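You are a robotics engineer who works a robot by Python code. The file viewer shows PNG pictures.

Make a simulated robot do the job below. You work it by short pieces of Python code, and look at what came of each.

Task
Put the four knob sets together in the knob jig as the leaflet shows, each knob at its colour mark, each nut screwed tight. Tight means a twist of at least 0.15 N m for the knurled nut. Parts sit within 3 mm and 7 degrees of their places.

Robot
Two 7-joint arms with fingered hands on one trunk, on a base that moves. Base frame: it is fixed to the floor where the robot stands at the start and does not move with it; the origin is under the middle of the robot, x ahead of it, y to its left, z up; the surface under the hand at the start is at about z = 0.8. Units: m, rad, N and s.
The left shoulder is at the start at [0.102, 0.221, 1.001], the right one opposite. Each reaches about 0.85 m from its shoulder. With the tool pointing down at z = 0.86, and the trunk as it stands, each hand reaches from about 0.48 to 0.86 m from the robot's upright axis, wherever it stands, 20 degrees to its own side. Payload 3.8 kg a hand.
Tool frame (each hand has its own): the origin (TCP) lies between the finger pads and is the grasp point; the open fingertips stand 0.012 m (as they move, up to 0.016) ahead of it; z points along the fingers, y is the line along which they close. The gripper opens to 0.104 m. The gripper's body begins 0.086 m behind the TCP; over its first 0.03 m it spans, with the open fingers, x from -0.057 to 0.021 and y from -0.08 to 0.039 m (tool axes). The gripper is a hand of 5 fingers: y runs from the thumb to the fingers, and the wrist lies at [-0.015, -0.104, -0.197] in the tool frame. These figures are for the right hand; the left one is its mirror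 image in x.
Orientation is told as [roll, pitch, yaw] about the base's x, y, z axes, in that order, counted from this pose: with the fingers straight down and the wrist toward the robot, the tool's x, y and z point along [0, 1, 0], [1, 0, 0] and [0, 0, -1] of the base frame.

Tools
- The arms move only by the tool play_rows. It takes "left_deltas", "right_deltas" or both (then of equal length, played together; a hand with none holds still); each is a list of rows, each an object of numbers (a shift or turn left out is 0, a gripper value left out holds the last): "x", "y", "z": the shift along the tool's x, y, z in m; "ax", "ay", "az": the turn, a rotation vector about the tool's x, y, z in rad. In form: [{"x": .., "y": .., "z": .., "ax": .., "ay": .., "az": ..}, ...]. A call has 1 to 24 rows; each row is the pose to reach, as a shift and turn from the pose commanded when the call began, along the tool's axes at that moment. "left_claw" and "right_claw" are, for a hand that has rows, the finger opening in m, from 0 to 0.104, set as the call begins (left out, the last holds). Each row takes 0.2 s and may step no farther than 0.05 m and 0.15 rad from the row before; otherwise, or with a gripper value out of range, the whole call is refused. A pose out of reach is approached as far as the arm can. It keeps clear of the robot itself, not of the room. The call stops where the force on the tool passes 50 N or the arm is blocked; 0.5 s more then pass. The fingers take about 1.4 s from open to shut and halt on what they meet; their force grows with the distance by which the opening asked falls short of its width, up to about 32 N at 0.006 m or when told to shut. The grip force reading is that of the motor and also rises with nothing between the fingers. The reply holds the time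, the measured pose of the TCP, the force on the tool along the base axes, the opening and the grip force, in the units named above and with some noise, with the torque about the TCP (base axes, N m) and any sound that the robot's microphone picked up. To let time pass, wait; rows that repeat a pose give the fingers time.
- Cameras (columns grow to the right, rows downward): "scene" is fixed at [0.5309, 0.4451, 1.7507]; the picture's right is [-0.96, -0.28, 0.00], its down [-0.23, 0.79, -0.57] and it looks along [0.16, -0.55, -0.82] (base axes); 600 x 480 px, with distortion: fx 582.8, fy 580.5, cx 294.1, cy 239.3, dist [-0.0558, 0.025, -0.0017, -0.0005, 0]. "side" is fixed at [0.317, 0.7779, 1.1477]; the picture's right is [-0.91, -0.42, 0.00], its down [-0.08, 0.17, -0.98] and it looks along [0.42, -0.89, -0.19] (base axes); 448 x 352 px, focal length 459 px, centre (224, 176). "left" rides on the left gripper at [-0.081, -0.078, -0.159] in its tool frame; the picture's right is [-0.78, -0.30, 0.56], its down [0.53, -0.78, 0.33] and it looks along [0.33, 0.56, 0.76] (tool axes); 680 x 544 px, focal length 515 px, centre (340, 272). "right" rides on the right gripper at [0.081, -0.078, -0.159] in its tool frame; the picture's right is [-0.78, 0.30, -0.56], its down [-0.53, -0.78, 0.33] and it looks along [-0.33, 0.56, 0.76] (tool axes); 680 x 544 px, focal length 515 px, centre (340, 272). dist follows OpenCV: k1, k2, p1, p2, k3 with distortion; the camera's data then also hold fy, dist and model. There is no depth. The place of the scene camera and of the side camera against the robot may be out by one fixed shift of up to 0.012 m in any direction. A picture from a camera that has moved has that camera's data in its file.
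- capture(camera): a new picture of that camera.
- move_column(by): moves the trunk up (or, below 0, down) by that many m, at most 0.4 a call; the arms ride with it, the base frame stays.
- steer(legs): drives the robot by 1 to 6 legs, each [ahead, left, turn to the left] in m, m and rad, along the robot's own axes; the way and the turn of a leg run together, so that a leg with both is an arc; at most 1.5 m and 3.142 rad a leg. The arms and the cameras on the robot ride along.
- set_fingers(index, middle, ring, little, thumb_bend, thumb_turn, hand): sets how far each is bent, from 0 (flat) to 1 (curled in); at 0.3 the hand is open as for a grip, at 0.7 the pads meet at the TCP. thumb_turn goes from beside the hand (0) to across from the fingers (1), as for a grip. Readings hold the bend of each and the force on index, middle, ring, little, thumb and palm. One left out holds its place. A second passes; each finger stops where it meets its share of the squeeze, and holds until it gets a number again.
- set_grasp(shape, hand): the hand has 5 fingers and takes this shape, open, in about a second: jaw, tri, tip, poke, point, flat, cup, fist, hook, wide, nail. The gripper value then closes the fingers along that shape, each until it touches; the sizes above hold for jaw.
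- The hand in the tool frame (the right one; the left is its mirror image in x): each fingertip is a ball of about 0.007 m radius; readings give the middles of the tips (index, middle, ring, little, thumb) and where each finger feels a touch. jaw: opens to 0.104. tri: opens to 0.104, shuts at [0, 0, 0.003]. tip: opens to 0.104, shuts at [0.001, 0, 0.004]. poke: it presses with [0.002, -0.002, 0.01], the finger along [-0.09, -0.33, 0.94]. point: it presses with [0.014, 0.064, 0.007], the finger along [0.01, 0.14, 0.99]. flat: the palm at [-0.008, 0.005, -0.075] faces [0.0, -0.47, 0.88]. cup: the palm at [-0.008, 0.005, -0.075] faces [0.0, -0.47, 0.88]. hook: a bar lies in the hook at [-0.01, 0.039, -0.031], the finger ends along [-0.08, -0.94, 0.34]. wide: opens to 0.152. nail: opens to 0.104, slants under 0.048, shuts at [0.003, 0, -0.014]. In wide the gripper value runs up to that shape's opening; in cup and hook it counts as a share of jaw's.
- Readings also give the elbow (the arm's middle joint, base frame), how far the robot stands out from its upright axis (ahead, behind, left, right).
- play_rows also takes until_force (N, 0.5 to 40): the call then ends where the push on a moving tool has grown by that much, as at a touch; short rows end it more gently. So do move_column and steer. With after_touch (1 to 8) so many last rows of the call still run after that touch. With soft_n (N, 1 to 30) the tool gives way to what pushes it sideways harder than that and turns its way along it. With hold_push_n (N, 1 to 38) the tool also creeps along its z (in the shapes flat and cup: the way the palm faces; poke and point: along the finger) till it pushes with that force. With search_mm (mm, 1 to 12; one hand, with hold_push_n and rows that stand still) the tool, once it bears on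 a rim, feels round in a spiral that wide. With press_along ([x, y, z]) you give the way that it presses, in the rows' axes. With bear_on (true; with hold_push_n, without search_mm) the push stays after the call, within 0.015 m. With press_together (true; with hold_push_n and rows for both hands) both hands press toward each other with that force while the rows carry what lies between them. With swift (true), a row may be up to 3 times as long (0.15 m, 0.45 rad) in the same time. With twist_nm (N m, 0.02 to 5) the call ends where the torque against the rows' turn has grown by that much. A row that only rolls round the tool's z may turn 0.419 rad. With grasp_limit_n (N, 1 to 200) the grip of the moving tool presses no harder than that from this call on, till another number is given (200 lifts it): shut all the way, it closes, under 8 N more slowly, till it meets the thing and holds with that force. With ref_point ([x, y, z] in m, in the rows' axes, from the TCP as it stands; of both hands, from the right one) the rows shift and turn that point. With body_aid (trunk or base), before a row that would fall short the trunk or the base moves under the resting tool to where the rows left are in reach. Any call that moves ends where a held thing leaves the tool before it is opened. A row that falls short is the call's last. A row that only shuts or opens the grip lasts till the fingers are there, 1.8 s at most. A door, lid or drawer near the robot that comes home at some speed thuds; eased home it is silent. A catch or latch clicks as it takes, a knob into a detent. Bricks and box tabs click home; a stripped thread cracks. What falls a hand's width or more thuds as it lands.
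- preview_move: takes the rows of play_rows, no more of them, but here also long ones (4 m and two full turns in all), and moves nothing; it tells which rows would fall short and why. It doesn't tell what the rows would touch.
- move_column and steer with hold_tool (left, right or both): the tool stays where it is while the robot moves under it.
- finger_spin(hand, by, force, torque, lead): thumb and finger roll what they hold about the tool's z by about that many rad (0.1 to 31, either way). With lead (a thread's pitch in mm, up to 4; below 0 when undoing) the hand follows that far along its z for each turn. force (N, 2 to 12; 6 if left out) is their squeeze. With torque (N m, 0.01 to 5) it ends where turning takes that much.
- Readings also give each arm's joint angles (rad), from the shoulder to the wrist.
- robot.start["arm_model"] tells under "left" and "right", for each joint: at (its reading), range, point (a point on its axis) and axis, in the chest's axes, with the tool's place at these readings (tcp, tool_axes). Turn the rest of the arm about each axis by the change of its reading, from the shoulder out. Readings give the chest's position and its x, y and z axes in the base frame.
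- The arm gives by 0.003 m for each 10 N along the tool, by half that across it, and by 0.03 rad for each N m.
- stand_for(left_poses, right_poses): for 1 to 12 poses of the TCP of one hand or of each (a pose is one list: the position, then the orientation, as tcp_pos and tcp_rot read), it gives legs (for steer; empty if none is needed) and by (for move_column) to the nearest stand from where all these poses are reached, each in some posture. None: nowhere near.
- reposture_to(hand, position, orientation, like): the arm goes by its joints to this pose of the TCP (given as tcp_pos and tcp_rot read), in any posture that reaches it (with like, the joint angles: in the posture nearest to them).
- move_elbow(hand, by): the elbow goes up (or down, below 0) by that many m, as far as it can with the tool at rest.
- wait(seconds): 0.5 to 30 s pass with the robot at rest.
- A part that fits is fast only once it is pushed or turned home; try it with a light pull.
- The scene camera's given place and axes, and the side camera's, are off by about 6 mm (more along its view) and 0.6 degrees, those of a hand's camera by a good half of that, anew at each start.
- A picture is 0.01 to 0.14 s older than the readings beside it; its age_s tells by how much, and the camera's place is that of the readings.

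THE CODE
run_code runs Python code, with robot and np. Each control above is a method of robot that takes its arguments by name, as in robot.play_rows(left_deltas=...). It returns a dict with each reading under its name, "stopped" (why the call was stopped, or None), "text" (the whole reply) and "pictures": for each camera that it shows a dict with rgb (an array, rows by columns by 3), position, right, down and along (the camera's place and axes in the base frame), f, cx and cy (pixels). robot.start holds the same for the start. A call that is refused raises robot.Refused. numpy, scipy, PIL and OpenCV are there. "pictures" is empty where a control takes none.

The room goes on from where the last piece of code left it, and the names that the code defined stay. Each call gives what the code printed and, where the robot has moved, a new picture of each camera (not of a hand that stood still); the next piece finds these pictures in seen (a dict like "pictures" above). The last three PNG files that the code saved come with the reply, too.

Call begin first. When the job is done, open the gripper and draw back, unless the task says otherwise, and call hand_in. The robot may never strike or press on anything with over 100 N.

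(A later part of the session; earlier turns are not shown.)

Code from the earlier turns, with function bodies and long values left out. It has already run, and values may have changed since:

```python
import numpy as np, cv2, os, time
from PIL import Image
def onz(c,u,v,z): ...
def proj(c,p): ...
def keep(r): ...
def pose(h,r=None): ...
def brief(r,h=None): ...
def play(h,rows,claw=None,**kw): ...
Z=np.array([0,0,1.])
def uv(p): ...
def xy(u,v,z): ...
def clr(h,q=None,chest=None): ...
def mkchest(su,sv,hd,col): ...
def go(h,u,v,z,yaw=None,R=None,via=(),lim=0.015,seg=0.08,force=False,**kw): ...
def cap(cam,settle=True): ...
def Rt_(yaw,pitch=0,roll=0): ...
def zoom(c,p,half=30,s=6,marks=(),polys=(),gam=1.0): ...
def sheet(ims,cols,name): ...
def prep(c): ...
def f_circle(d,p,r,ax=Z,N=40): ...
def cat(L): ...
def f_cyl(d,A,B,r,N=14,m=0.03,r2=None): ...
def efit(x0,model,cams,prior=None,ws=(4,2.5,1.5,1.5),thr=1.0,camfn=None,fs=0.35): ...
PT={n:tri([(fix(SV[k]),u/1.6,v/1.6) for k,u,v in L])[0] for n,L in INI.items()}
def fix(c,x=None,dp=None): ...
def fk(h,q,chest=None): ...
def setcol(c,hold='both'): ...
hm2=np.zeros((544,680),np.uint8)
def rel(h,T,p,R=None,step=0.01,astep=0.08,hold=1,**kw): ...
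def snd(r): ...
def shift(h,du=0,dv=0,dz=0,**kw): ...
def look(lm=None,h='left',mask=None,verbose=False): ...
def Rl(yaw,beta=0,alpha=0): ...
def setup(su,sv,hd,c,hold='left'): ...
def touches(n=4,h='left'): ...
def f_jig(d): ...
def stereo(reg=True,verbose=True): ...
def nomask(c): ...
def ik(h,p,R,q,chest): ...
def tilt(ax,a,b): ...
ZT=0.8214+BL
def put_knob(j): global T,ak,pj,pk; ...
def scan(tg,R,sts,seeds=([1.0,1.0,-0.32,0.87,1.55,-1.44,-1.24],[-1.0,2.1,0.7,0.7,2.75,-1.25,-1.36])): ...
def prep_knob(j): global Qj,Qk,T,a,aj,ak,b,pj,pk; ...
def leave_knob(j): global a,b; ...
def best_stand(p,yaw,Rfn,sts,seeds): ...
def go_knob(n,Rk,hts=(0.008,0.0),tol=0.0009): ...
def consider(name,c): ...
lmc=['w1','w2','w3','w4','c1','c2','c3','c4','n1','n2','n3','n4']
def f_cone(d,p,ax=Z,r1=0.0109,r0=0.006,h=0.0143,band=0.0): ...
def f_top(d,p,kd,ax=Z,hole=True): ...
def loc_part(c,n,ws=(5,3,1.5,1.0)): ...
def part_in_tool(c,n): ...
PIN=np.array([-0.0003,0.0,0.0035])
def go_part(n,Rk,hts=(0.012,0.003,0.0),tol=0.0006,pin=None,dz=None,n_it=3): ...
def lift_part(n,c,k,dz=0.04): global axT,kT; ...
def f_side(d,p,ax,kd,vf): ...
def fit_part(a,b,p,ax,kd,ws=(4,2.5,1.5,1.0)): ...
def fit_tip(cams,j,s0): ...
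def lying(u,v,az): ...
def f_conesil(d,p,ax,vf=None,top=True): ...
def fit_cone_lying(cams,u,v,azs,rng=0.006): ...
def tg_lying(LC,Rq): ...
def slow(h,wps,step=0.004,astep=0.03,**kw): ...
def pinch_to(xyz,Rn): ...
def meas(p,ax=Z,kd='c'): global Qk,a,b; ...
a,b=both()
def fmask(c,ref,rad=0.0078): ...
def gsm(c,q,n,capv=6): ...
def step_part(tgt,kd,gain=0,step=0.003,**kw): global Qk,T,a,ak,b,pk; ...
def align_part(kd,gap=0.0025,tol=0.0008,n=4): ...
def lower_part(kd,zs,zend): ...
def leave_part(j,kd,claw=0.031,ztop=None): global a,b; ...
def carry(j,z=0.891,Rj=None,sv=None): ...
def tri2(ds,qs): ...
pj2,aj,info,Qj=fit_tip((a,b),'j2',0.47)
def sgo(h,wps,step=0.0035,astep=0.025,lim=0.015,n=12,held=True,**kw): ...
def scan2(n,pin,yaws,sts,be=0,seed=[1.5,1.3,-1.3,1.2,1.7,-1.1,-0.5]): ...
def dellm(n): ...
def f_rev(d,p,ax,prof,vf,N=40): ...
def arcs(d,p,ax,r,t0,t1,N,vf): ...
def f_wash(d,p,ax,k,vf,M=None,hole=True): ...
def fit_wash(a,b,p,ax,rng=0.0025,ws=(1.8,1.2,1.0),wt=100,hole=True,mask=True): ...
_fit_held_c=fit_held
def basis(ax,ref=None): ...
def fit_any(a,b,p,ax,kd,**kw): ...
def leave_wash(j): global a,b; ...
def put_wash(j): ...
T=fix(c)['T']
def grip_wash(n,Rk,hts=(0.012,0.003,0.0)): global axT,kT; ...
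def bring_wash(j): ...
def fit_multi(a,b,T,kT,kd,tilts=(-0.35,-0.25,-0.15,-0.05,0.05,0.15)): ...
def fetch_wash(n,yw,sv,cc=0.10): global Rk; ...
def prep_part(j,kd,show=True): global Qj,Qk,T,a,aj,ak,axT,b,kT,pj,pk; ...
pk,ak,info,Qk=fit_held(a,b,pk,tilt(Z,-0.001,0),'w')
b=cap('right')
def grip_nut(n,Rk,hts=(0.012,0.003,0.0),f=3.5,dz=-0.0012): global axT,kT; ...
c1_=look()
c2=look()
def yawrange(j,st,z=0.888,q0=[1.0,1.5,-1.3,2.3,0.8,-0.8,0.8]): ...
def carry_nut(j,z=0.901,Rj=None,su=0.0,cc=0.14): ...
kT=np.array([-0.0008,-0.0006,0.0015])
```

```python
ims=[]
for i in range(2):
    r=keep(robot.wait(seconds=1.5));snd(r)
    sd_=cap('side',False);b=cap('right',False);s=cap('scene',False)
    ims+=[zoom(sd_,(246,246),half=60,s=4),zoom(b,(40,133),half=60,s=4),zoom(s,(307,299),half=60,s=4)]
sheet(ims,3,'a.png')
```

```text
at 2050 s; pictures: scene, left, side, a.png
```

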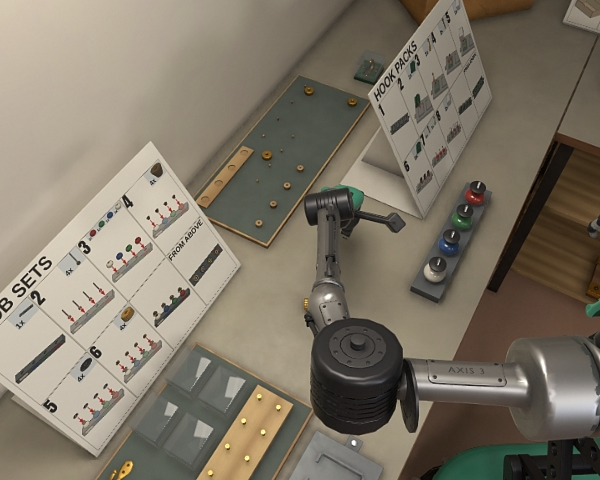

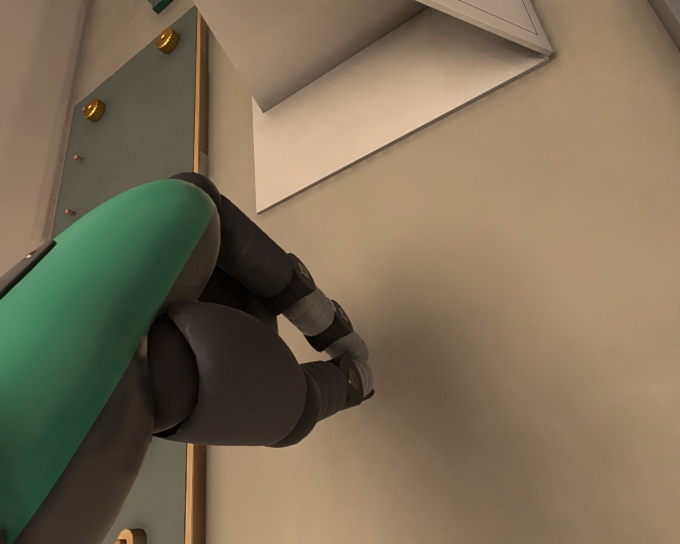

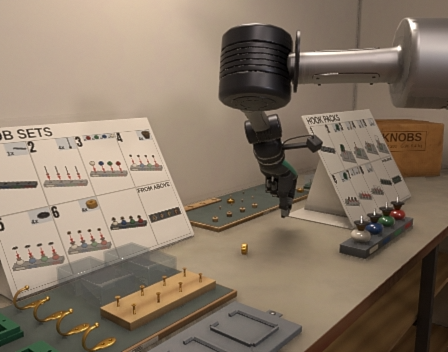

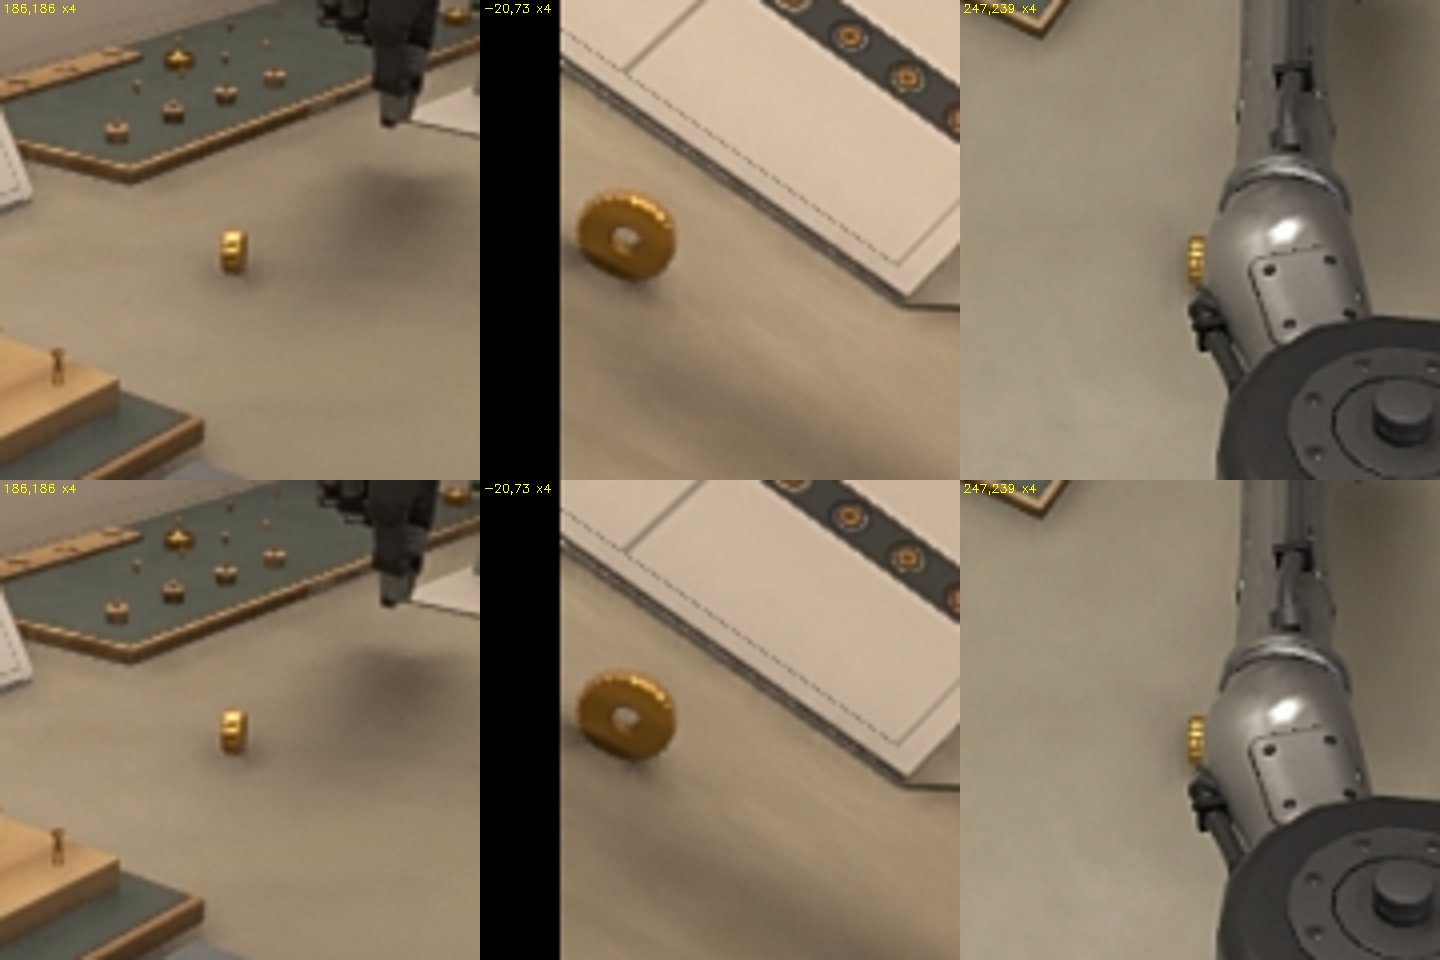

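```python
pn=onz(fix(b),-20+(627-480)/4,73+235/4,0.8113);print(uv(pn),uv(onz(sd_,186+234/4,186+252/4,0.8113)),uv(onz(s,247+(1198-960)/4,239+262/4,0.8113)))
pn=onz(s,247+(1200-960)/4,239+262/4,0.8113)
r=play('left',[{}]*3,claw=0.034)
go('left',*uv(pn+xy(-0.01,-0.005,0.05)),yaw=-0.7,via=[(0.65,0.0,0.88,-1.1)])
c=look();c['mask']=None
sheet([zoom(c,pn,half=100,s=5,gam=0.7,marks=[pn])],1,'a.png')
```

```text
[0.6513 0.1122 0.8113] [0.6643 0.0921 0.8113] [0.644  0.1078 0.8113]
left at [0.6338 0.1002 0.8617] -0.704 {'hook': (0.242, 'idx'), 'knob': (0.144, 'lit'), 'wall': (0.32, 'lit'), 'table': (0.155, 'wrist')} q [0.963, 2.061, -1.407, 2.089, 1.07, -0.422, 0.806]
at 2054 s; pictures: scene, left, side, a.png
```

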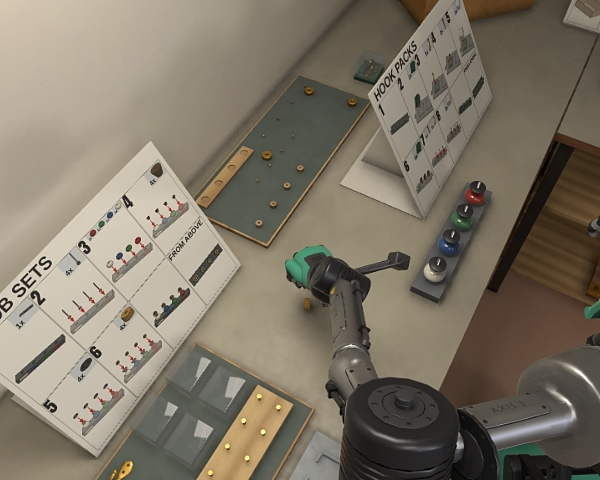

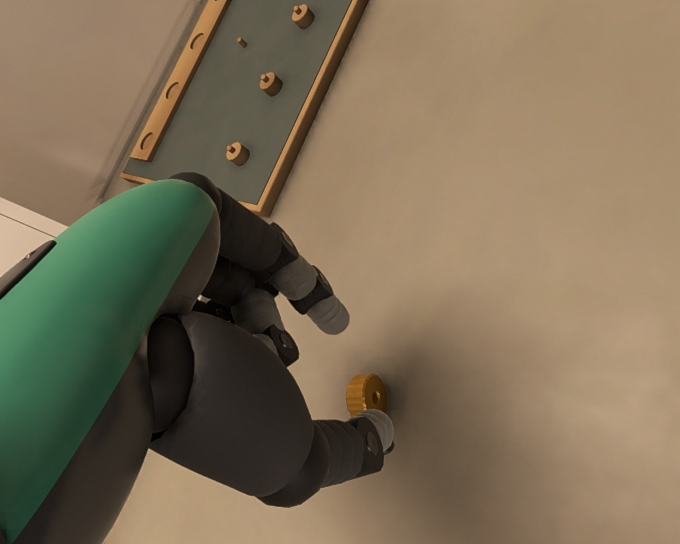

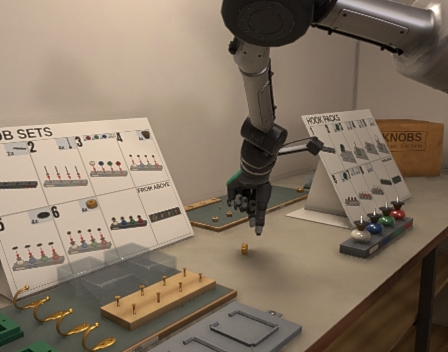

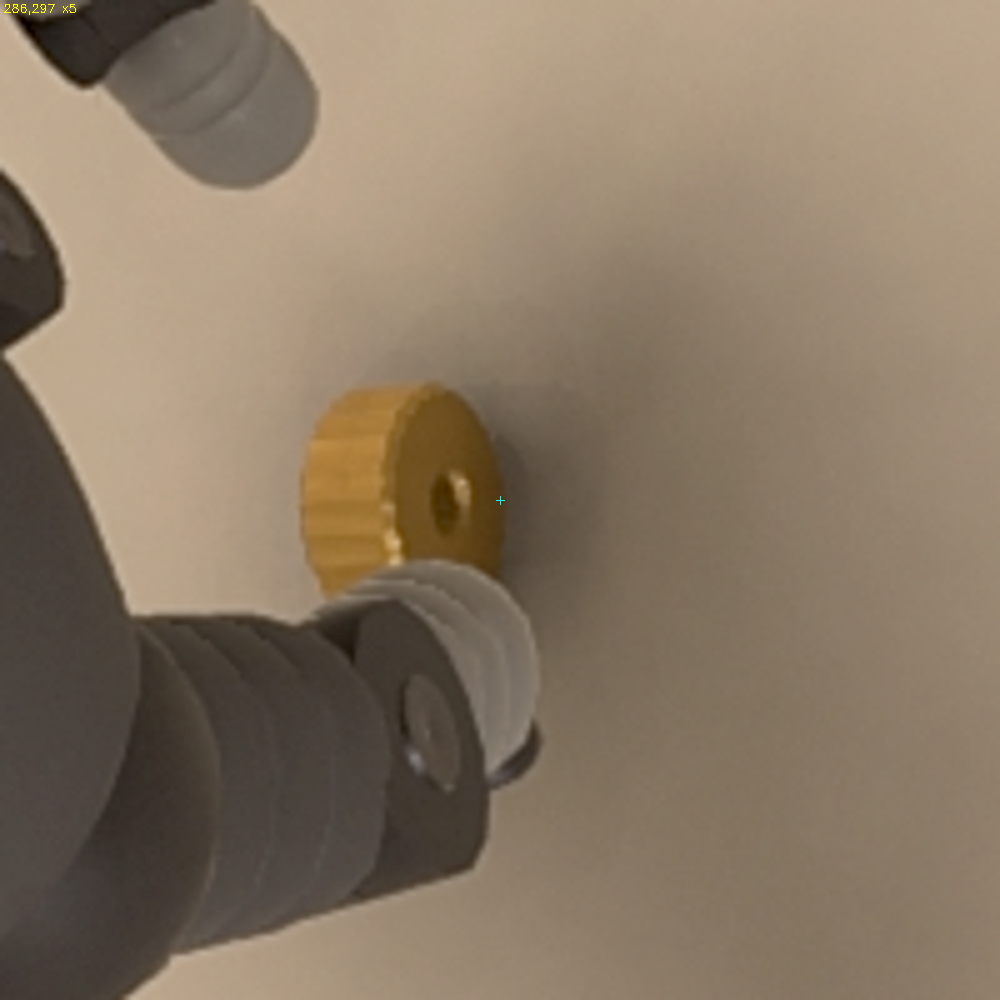

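```python
NM=dict(r=0.0109,h=0.010,ch=0.0008,rc=0.0036)
def f_nut(d,p,ax,k,vf,M=None,hole=True):
    """p = centre of the top face"""
    M=M or NM;r,h,ch=M['r'],M['h'],M['ch'];o=np.array(d['position'])-vf[0];el=(o@vf[1])/np.linalg.norm(o)
    e1,e2=basis(ax,o);L=[]
    tb=np.arccos(0.0)*0.95
    L.append(arcs(d,p-ax*(ch if el>0.45 else ch*0.3),ax,r if el>0.45 else r-ch*0.6,np.pi-tb,np.pi+tb,16,vf))
    L.append(arcs(d,p-ax*(h-(ch if el>0.45 else ch*0.3)),ax,r if el>0.45 else r-ch*0.6,-tb,tb,16,vf))
    L.append(f_cyl(d,p-ax*ch,p-ax*(h-ch),r,N=6,m=0.12))
    if hole and el>0.15:L.append(arcs(d,p,ax,M['rc'],0,2*np.pi*(1-1/18),18,vf))
    return cat(L)
cm=dict(c);prep(cm);cm['mask']=hm2>0
d=fix(cm);pf=onz(d,286+452/5,297+503/5,0.8114);best=None
for az in np.arange(2.4,3.9,0.05):
    ax=xy(np.cos(az),np.sin(az),0);sc=gsm(cm,*f_nut(d,pf,ax,0,(pf,ax)))
    if best is None or sc>best[0]:best=(sc,az)
az=best[1];ax0=xy(np.cos(az),np.sin(az),0)
m=lambda x,d,k:f_nut(d,pf+np.r_[x[:2],0],xy(np.cos(az+30*x[2]),np.sin(az+30*x[2]),0),0,(pf,ax0))
x,info,sd=efit(np.zeros(3),m,[cm],ws=(3,1.5,1.0));az+=30*x[2];pf=pf+np.r_[x[:2],0];an=xy(np.cos(az),np.sin(az),0);print(uv(pf),az,info)
sheet([zoom(c,pf,half=50,s=8,gam=0.7,polys=[f_nut(d,pf,an,0,(pf,an))[0]])],1,'b.png')
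```

```text
[0.6477 0.1096 0.8114] 3.578364400993226 [(29, 62, 0.14)]
at 2054 s; pictures: b.png
```

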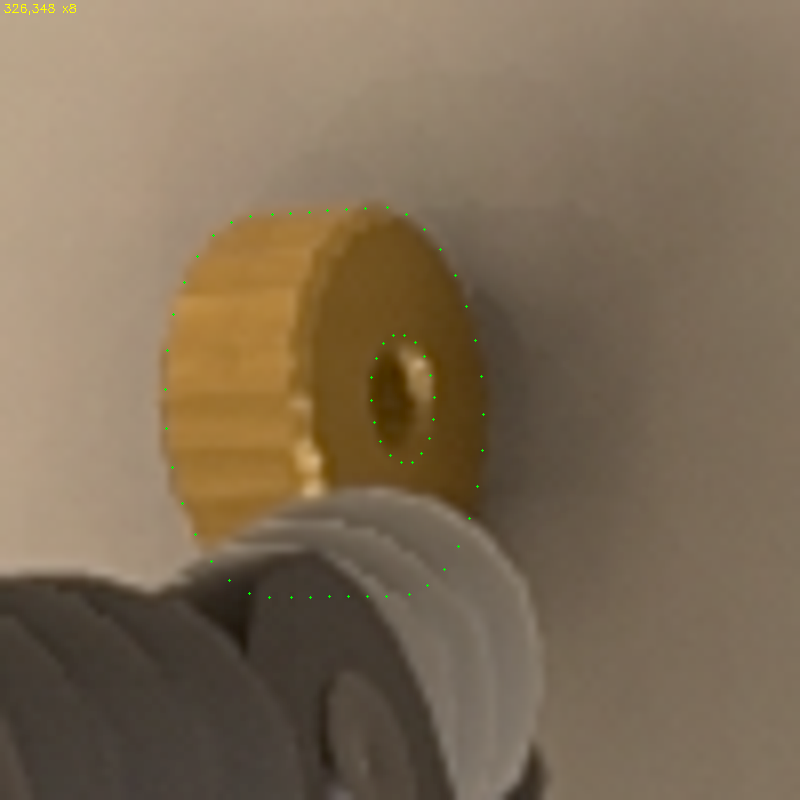

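```python
Rk=Rl(az-np.pi-np.pi/2);dirp=-an
r=play('left',[{}]*3,claw=0.001)
p0=np.r_[(pf-dirp*0.012)[:2],0.8165]-Rk@PIN
go('left',*uv(p0+Z*0.02),R=Rk)
T=pose('left');r=rel('left',T,p0,Rk,step=0.003,until_force=2)
ims=[zoom(cap('side'),(244,245),half=40,s=6)]
T=pose('left');r=rel('left',T,p0+dirp*0.014,Rk,step=0.001,until_force=2)
r=keep(robot.wait(seconds=1));snd(r)
ims.append(zoom(cap('side'),(244,245),half=40,s=6))
r=shift('left',du=-0.005,dz=0.03,step=0.005)
r=keep(robot.set_grasp(shape='nail',hand='left'));r=play('left',[{}]*3,claw=0.033)
c=look();ims.append(zoom(c,np.r_[(pf+dirp*0.02)[:2],0.81],half=80,s=3))
sheet(ims,3,'a.png')
```

```text
left at [0.6381 0.1073 0.8399] -1.126 {'hook': (0.24, 'idx'), 'knob': (0.126, 'lit'), 'wall': (0.31, 'lit'), 'table': (0.138, 'wrist')} q [1.084, 1.998, -1.539, 1.895, 2.021, -0.382, -0.527]
at 2071 s; pictures: scene, left, side, a.png
```

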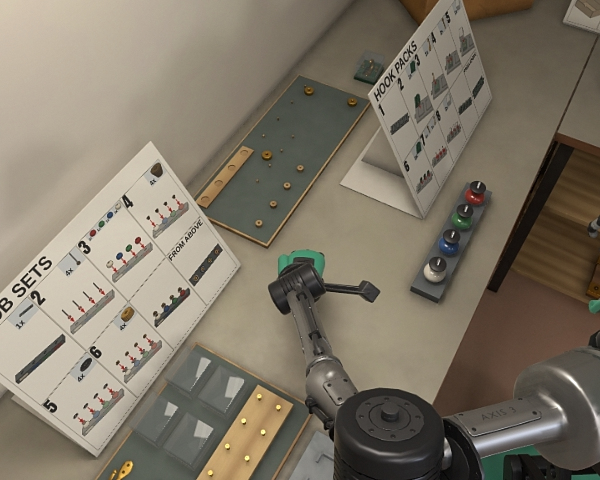

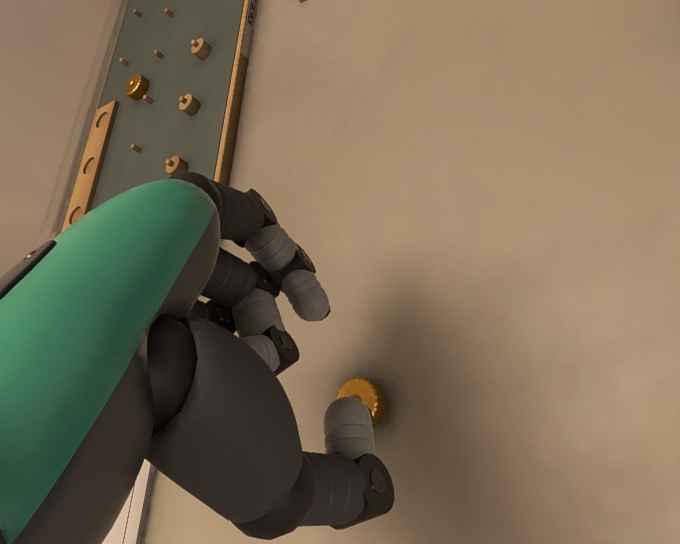

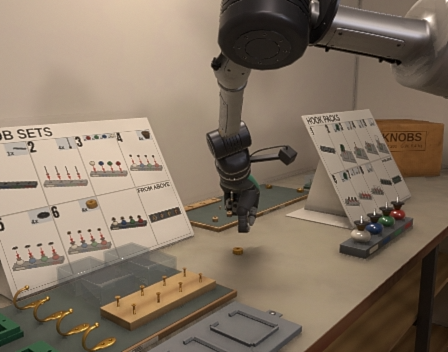

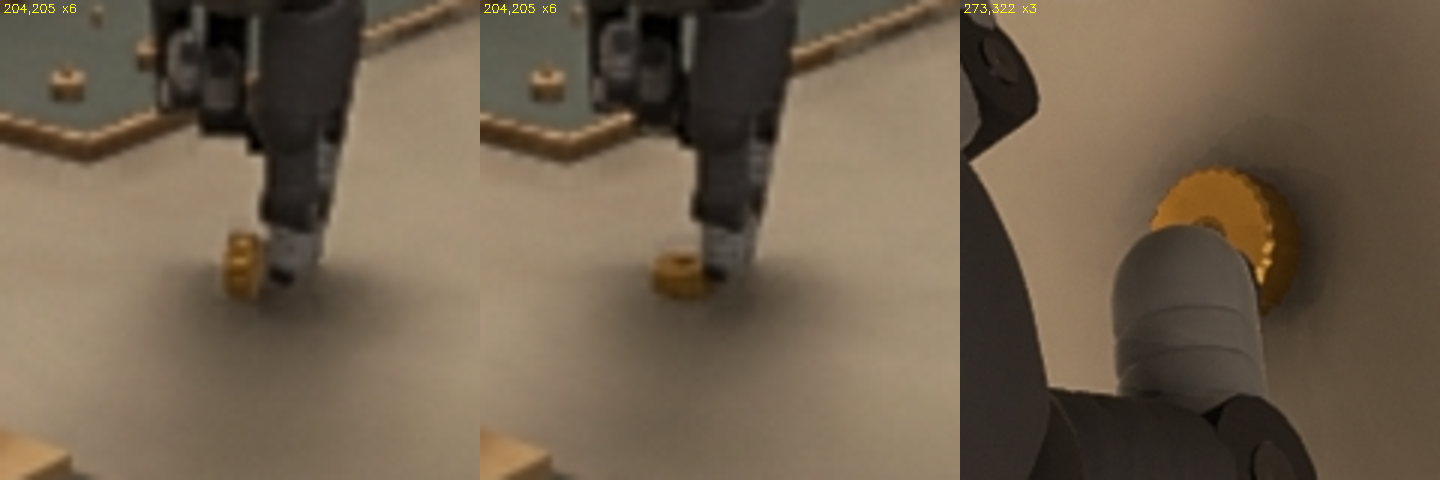

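```python
PT['n1']=onz(fix(c),273+(1213-960)/3,322+235/3,0.8105);print(uv(PT['n1']))
NPN=np.array([-0.0025,-0.001,-0.0162])   # nut's top centre in the tool when the nails are on the surface
Rk=Rl(-1.2,0,-0.025);lmc_=list(lmc);lmc=[]
go('left',*uv(PT['n1']-Rk@NPN+Z*0.022),R=Rk)
c=look();k,p=part_in_tool(c,'n1');PT['n1']=p
ok,c,p=go_part('n1',Rk,hts=(0.006,0),pin=NPN+[0,0,0.0025],dz=0);print(ok);PT['n1']=p
r=play('left',[{}]*8,hold_push_n=3);brief(r,'left');touches(1)
c=look();k,p=part_in_tool(c,'n1')
sheet([zoom(c,p,half=70,s=6,gam=0.7)],1,'a.png')
```

```text
[0.6635 0.1176 0.8105]
left at [0.6663 0.1156 0.8192] -1.21 {'hook': (0.252, 'idx'), 'knob': (0.09, 'lit'), 'wall': (0.281, 'lit'), 'table': (0.108, 'wrist')} q [1.299, 1.915, -1.74, 1.698, 2.285, -0.469, -0.929]
  part in tool [-2.1 -1.8  8.5] [(43, 60, 0.36)] tcp z 0.8194 moved [ 0.2 -0.5]
  part in tool [-1.8 -1.6  8.5] [(47, 60, 0.3)] tcp z 0.8194 moved [0.3 0. ]
  part in tool [-3.7 -1.5 -9.3] [(48, 60, 0.45)] tcp z 0.8007 moved [1.2 1.5]
  part in tool [ -2.2  -0.6 -13.1] [(47, 60, 0.52)] tcp z 0.797 moved [2.2 0.6]
True
left t 2077.7 p [0.6748, -0.0491, 0.7921] rot [0.002, -0.022, -1.446] F [-0.1, 0.8, 2.7] M [0.05, -0.02, -0.04] w 0.0327 gf 0.0 stop None
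  touch [[-4.9, 19.6, -5.7], [0.1, -24.8, -7.3]] ff 0.8 2.1 w 0.0328 tips [[-1.4, 23.9, -14.5], [-2.2, -24.0, -15.5]] F [-0.09  1.11  2.89] z 0.792
  part in tool [ -2.4  -1.4 -18.6] [(46, 60, 0.31)] tcp z 0.7919 moved [-2.   0.8]
at 2079 s; pictures: scene, left, side, a.png
```

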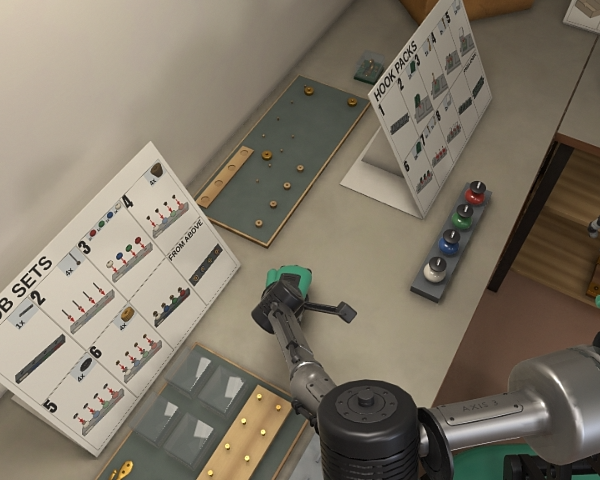

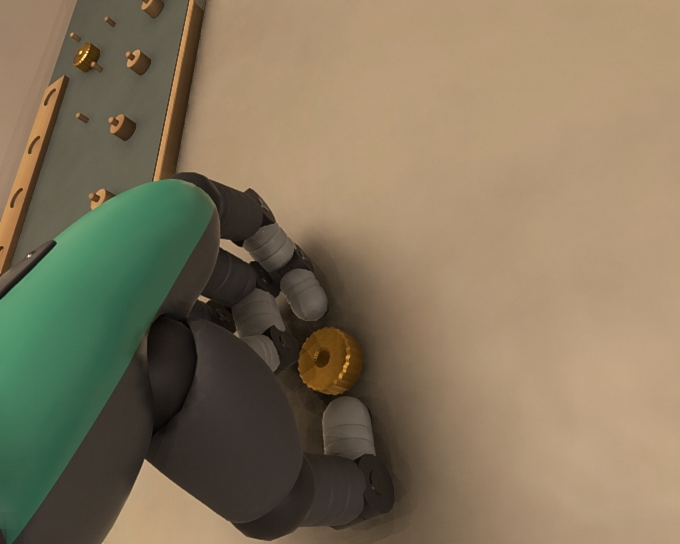

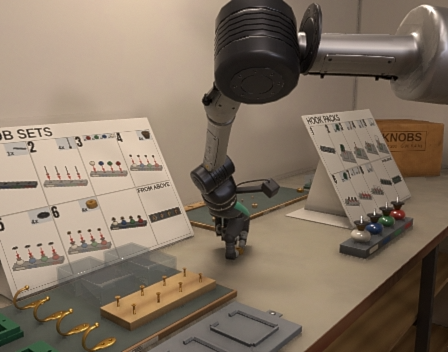

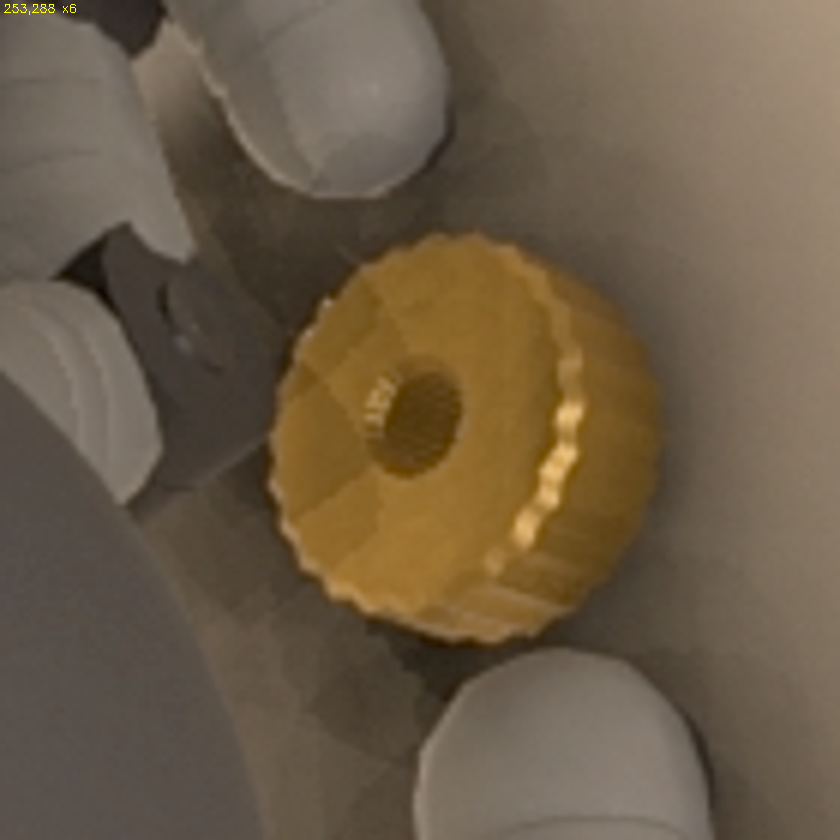

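```python
r=play('left',[{}]*3,claw=0.0,grasp_limit_n=5,hold_push_n=3);snd(r);touches(2)
c1_=look()
r=shift('left',dz=0.008,step=0.002);touches(3)
c2=look()
sheet([zoom(c1_,(325,360),half=60,s=6,gam=0.7),zoom(c2,(325,360),half=60,s=6,gam=0.7)],2,'a.png')
```

```text
touch [[-2.5, 10.2, -10.4], [-2.2, -11.9, -13.0]] ff 8.4 7.6 w 0.0172 tips [[-2.8, 14.8, -14.3], [-3.5, -16.6, -14.9]] F [-0.01  0.71  3.37] z 0.7918
  touch [[-1.2, 10.1, -13.4], [-1.2, -12.5, -14.9]] ff 3.6 3.6 w 0.0165 tips [[-3.9, 14.7, -13.2], [-2.6, -17.9, -14.8]] F [ 0.29  0.21 -0.33] z 0.7992
at 2084 s; pictures: scene, left, side, a.png
```

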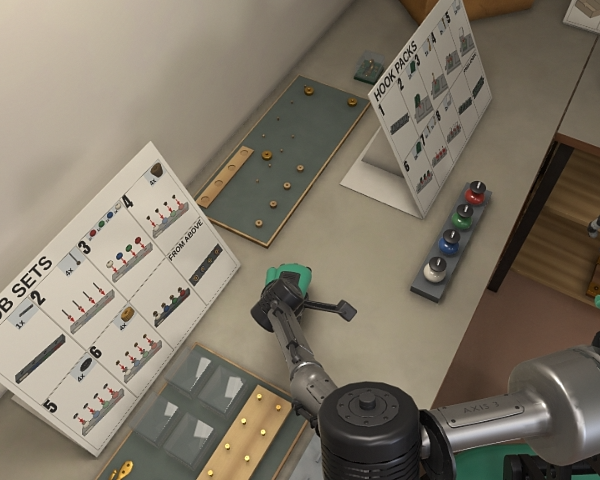

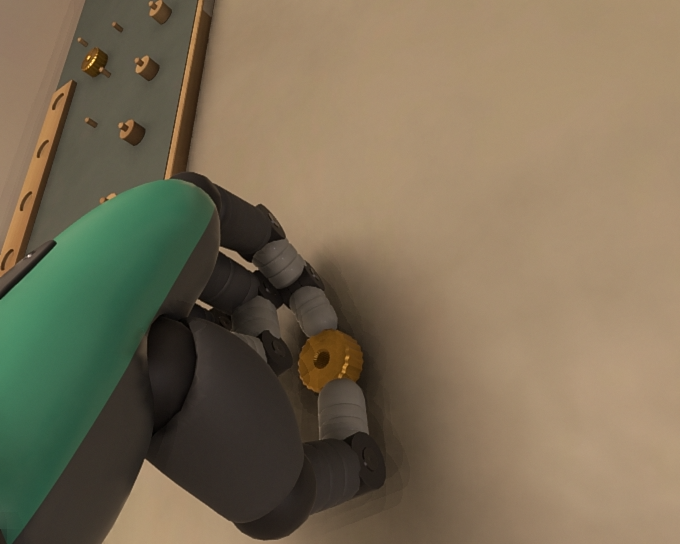

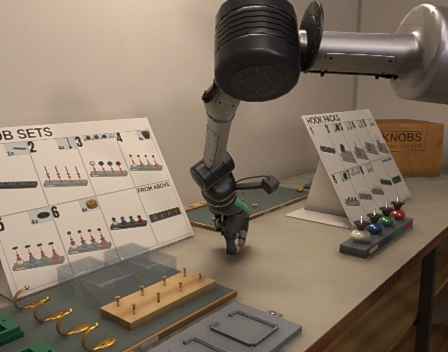

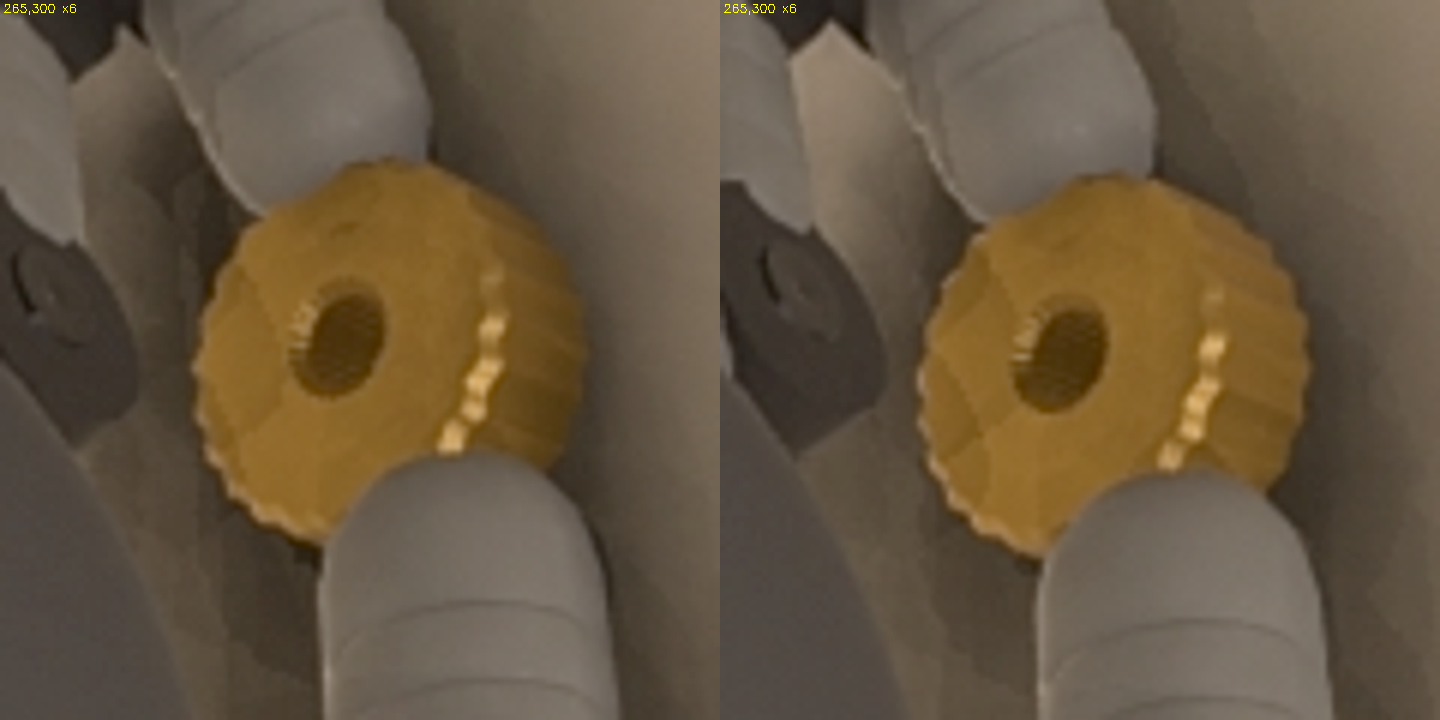

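```python
ims=[]
def chk():
    m,F=touches(2);c=look();ims.append(zoom(c,(328,360),half=50,s=4,gam=0.7));return m
for w in ((0.63,0.07,0.802),(0.59,0.015,0.802),(0.555,-0.04,0.802)):
    sgo('left',[(w,Rl(-1.25,0,-0.025))],step=0.003);chk()
sheet(ims,3,'a.png')
```

```text
left at [0.6279 0.0695 0.8036] -1.249 (0.204, 'idx') q [1.157, 1.857, -1.651, 1.824, 2.077, -0.335, -0.691] ff 3.6 w [0.0165, 0.0165]
  touch [[-0.4, 10.2, -12.8], [-1.2, -11.9, -14.0]] ff 3.6 3.6 w 0.0165 tips [[-3.9, 14.7, -13.2], [-2.6, -17.9, -14.8]] F [ 0.14 -0.05 -0.12] z 0.8038
left at [0.5925 0.015  0.8007] -1.25 (0.149, 'idx') q [0.984, 1.78, -1.464, 1.943, 1.538, -0.304, -0.077] ff 3.5 w [0.0165, 0.0165]
  touch [[-1.2, 10.2, -13.2], [-1.1, -11.5, -13.6]] ff 3.6 3.7 w 0.0165 tips [[-3.9, 14.7, -13.2], [-2.6, -17.9, -14.8]] F [-0.04  0.06 -0.26] z 0.8008
left at [ 0.5538 -0.0388  0.8032] -1.249 (0.095, 'idx') q [1.007, 1.672, -1.429, 2.021, 1.093, -0.4, 0.408] ff 3.6 w [0.0165, 0.0165]
  touch [[-1.0, 10.0, -13.4], [-0.7, -12.4, -14.2]] ff 3.6 3.6 w 0.0165 tips [[-3.9, 14.7, -13.2], [-2.6, -17.9, -14.8]] F [ 0.28 -0.04 -0.03] z 0.8028
at 2103 s; pictures: scene, left, side, a.png
```

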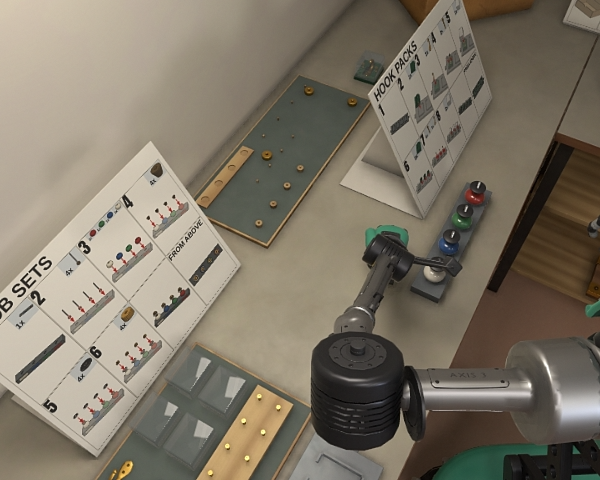

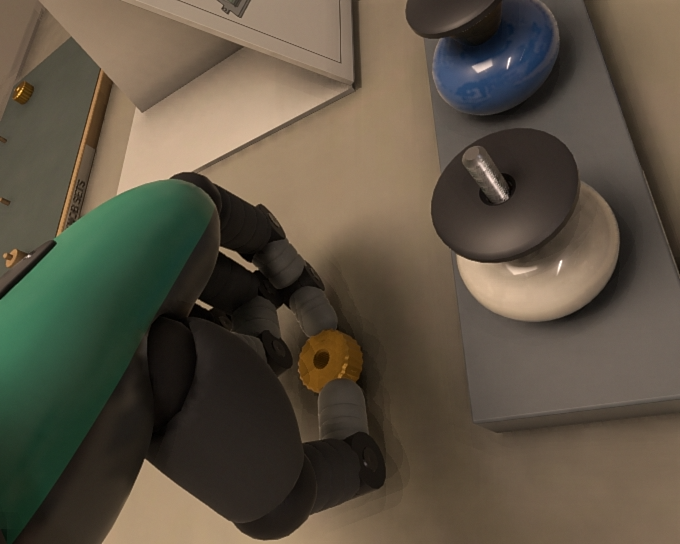

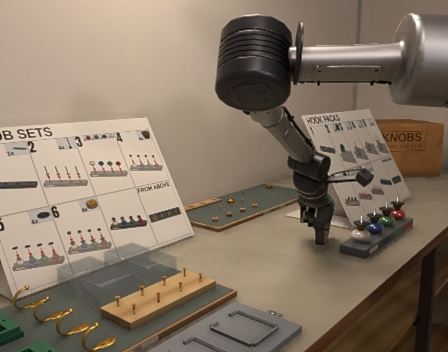

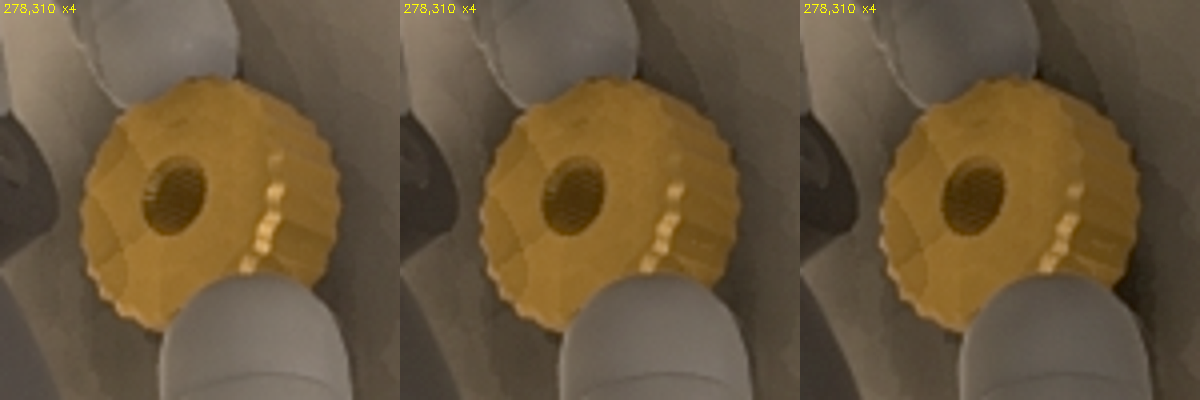

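```python
def fit_nut(a,b,p,ax,rng=0.0025,ws=(1.8,1.2,1.0),wt=100,hole=True,mask=True):
    cs=[fmask(a,a),fmask(b,a)] if mask else [nomask(a),nomask(b)];ds=[fix(c) for c in cs];vf=(p,ax);qs=[]
    def mod(pp,aa,d,k):
        if k==1:
            q,n=f_nut(d,pp,aa,k,vf,hole=False);return q,n
        return f_nut(d,pp,aa,k,vf,hole=hole)
    for k,(c,d) in enumerate(zip(cs,ds)):
        q,n=mod(p,ax,d,k);m=max(2.5,rng*d['f']/np.linalg.norm(p-d['position']));g=np.arange(-m,m+1e-6,0.5)
        sc=np.array([[gsm(c,q+[dx,dy],n) for dy in g] for dx in g]);i,j=np.unravel_index(sc.argmax(),sc.shape);qs.append(proj(d,p)+[g[i],g[j]])
    p1=tri2(ds,qs);res=[q-proj(d,p1) for d,q in zip(ds,qs)]
    dl=p1-ds[0]['position'];dl/=np.linalg.norm(dl);ep=proj(ds[1],p1+dl*0.001)-proj(ds[1],p1);en=np.array([-ep[1],ep[0]])/np.linalg.norm(ep)
    def m(x,d,k):
        q,n=mod(p1+x[:3],tilt(ax,x[3],x[4]),d,k);return q+res[k]+(en*x[5]*1000 if k else 0),n
    x,info,sd=efit(np.zeros(6),m,cs,ws=ws,prior=lambda x:x*np.array([30,30,30,wt,wt,100]))
    info.append(round(float(res[1]@en*1.6+x[5]*1000),1))
    return p1+x[:3],tilt(ax,x[3],x[4]),info,[m(x,d,k)[0] for k,d in enumerate(ds)]
def fit_any(a,b,p,ax,kd,**kw):
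    if kd=='n':return fit_nut(a,b,p,ax,**kw)
    return fit_wash(a,b,p,ax,hole=p[2]>ZT-0.001,**kw) if kd=='w' else _fit_held_c(a,b,p,ax,kd,**kw)
fit_held=fit_any
kT=np.array([-0.0023,-0.0015,-0.0177]);Rj=Rl(-1.3,0,-0.025);o=uv(Rj@kT)
sgo('left',[((0.55,-0.045,0.875),Rj),((0.53,-0.048,0.886),Rj),((0.4756-o[0],-0.0494-o[1],0.886),Rj)],step=0.003);touches(1)
go('right',0.36,-0.0494-0.087,0.885,R=Rt_(0.15,-0.9))
prep_part('j1','n',show=False)
sheet([zoom(b,pk-Z*0.016,half=52,s=8,gam=0.7,polys=[Qk[1],Qj[1]]),zoom(a,pk-Z*0.012,half=69,s=6,gam=0.7,polys=[Qk[0],Qj[0]])],2,'a.png')
```

```text
left at [ 0.4773 -0.0504  0.8861] -1.3 (0.131, 'idx') q [1.127, 1.798, -1.34, 2.354, 1.089, -0.639, 0.525] ff 3.5 w [0.0165, 0.0165, 0.0165, 0.0165]
  touch [[-1.1, 9.1, -12.6], [-0.4, -11.7, -14.0]] ff 3.5 3.5 w 0.0165 tips [[-3.9, 14.7, -13.2], [-2.6, -17.9, -14.8]] F [-0.02 -0.42 -0.27] z 0.8859
right at [ 0.3601 -0.1352  0.8872] 0.145 {'hook': (0.192, 'tip'), 'knob': (0.48, 'tip'), 'wall': (0.633, 'tip'), 'table': (0.194, 'wrist')} q [1.08, 0.538, -1.644, 1.878, 1.936, 0.297, -0.967]
  reg left [-0.5 -1.  -0.5  0.3 -0.3  0.9] [(61, 76, 0.19)]
  reg right [ 0.1  0.2 -0.5  0.3  0.7 -0.1] [(36, 76, 0.19)]
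part [ 0.4772 -0.0516  0.902 ] [0.045 0.009 0.999] [(40, 62, 0.26), (31, 44, 0.24), -0.1] [ -0.6   0.5 -16.9]
rod tip [ 0.4749 -0.0499  0.8769] [ 0.001 -0.007  1.   ] [(14, 28, 0.13), (23, 28, 0.26)]
every row is in reach [1.127, 1.796, -1.342, 2.353, 1.089, -0.639, 0.525]
at 2117 s; pictures: scene, right, left, side, a.png
```

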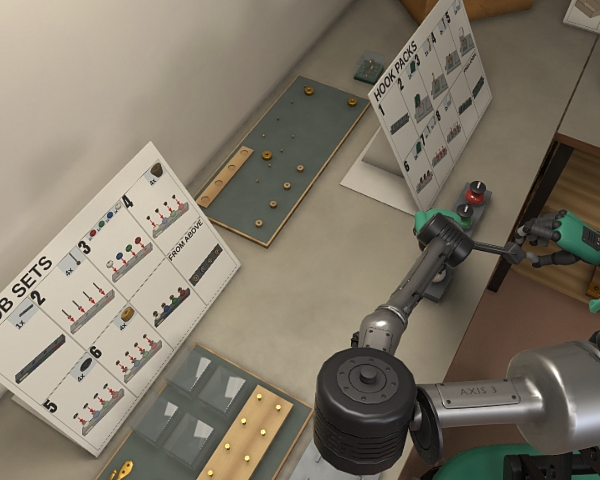

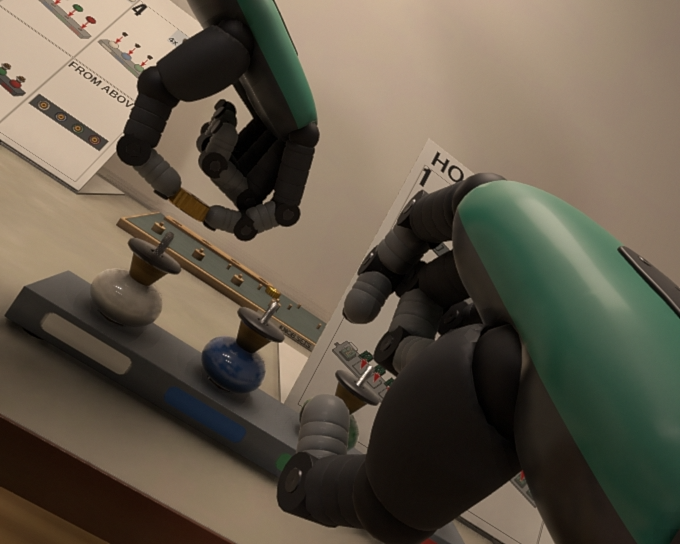

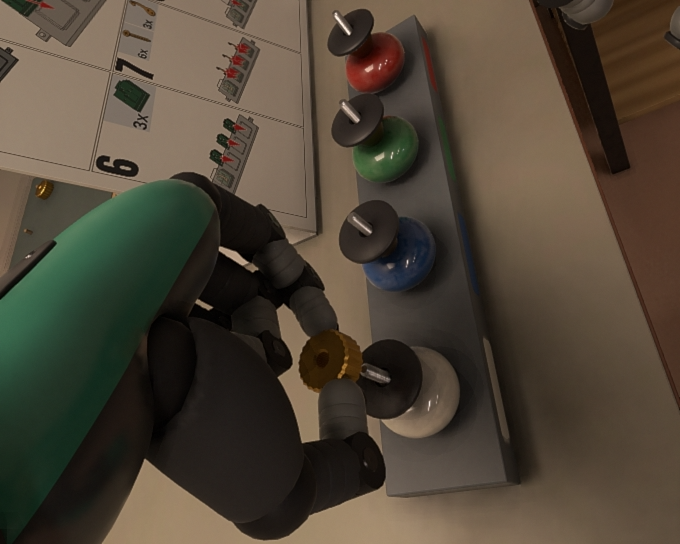

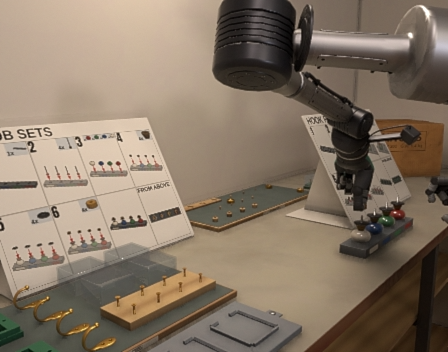

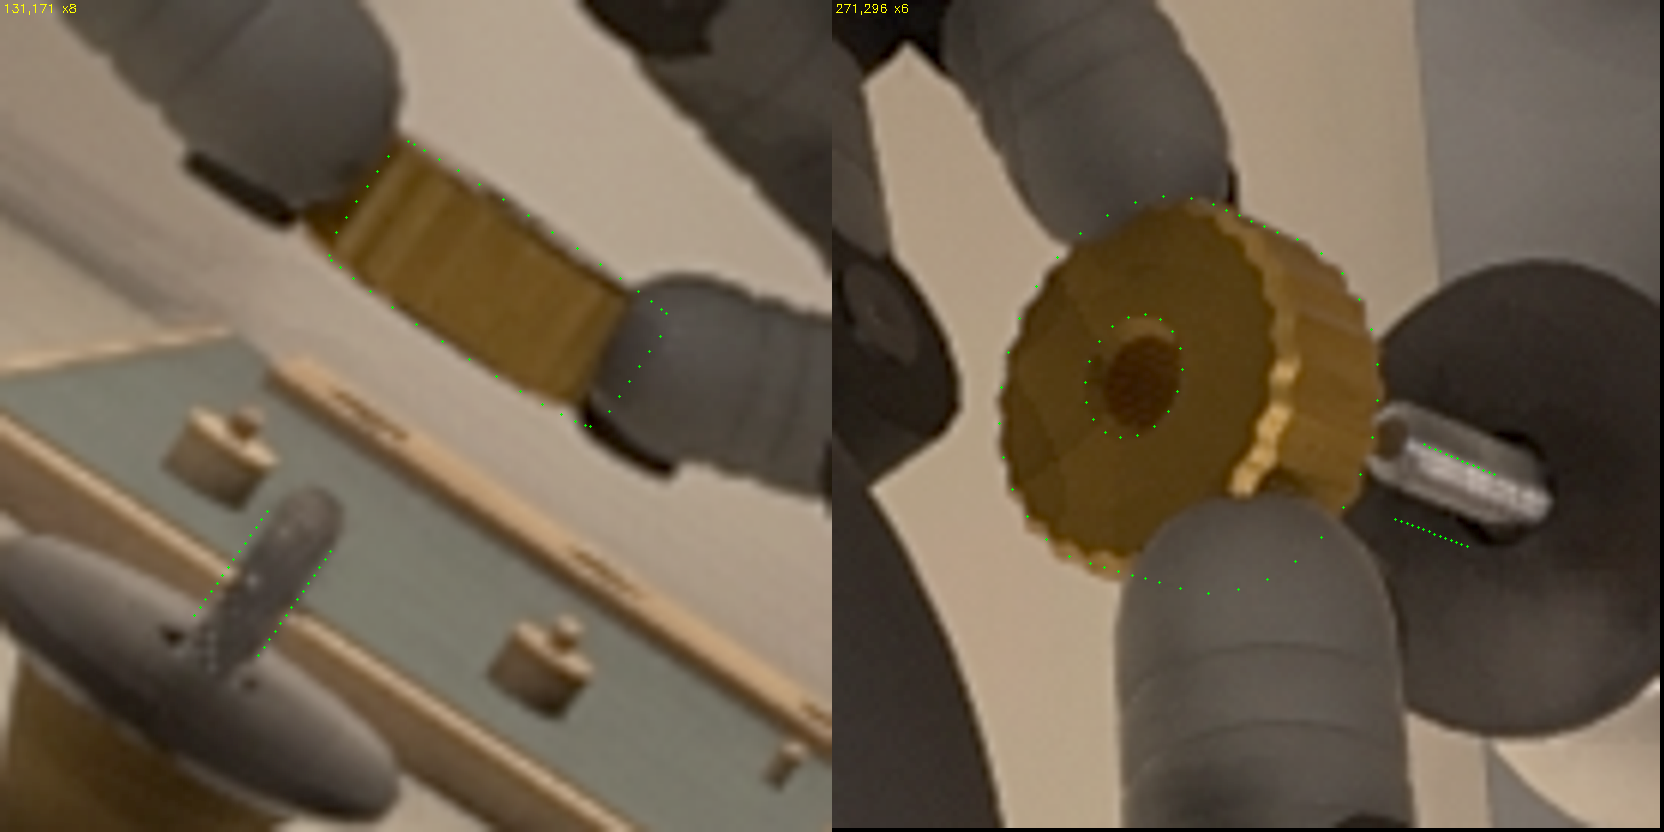

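```python
def ovl(c,polys,s=2,gam=0.7):
    a_=np.array(Image.fromarray(np.asarray(c['rgb']).astype(np.uint8)).resize((680*s,544*s),Image.BICUBIC));a_=(255*(a_/255.)**gam).astype(np.uint8)
    for q in polys:
        for k in (np.asarray(q)*s-0.5).round().astype(int):cv2.circle(a_,tuple(map(int,k)),1,(0,255,0),-1)
    return a_
def stack_polys(c):
    d=fix(c);L=[f_jig(d)[0]]
    for j in ('j1','j2','j3','j4'):L.append(f_circle(d,np.r_[PT[j][:2],0.8625],0.016,Z,N=40)[0])
    return L
A=ovl(a,stack_polys(a),3)[:1550,950:1650];B=ovl(b,stack_polys(b),3)[600:1550,:1150]
sheet([A,B],2,'b.png')
```

```text
at 2117 s; pictures: none, as the robot has not moved
```

```python
Image.fromarray(A).save('a.png');Image.fromarray(B).save('b.png')
```

```text
at 2117 s; pictures: a.png, b.png
```

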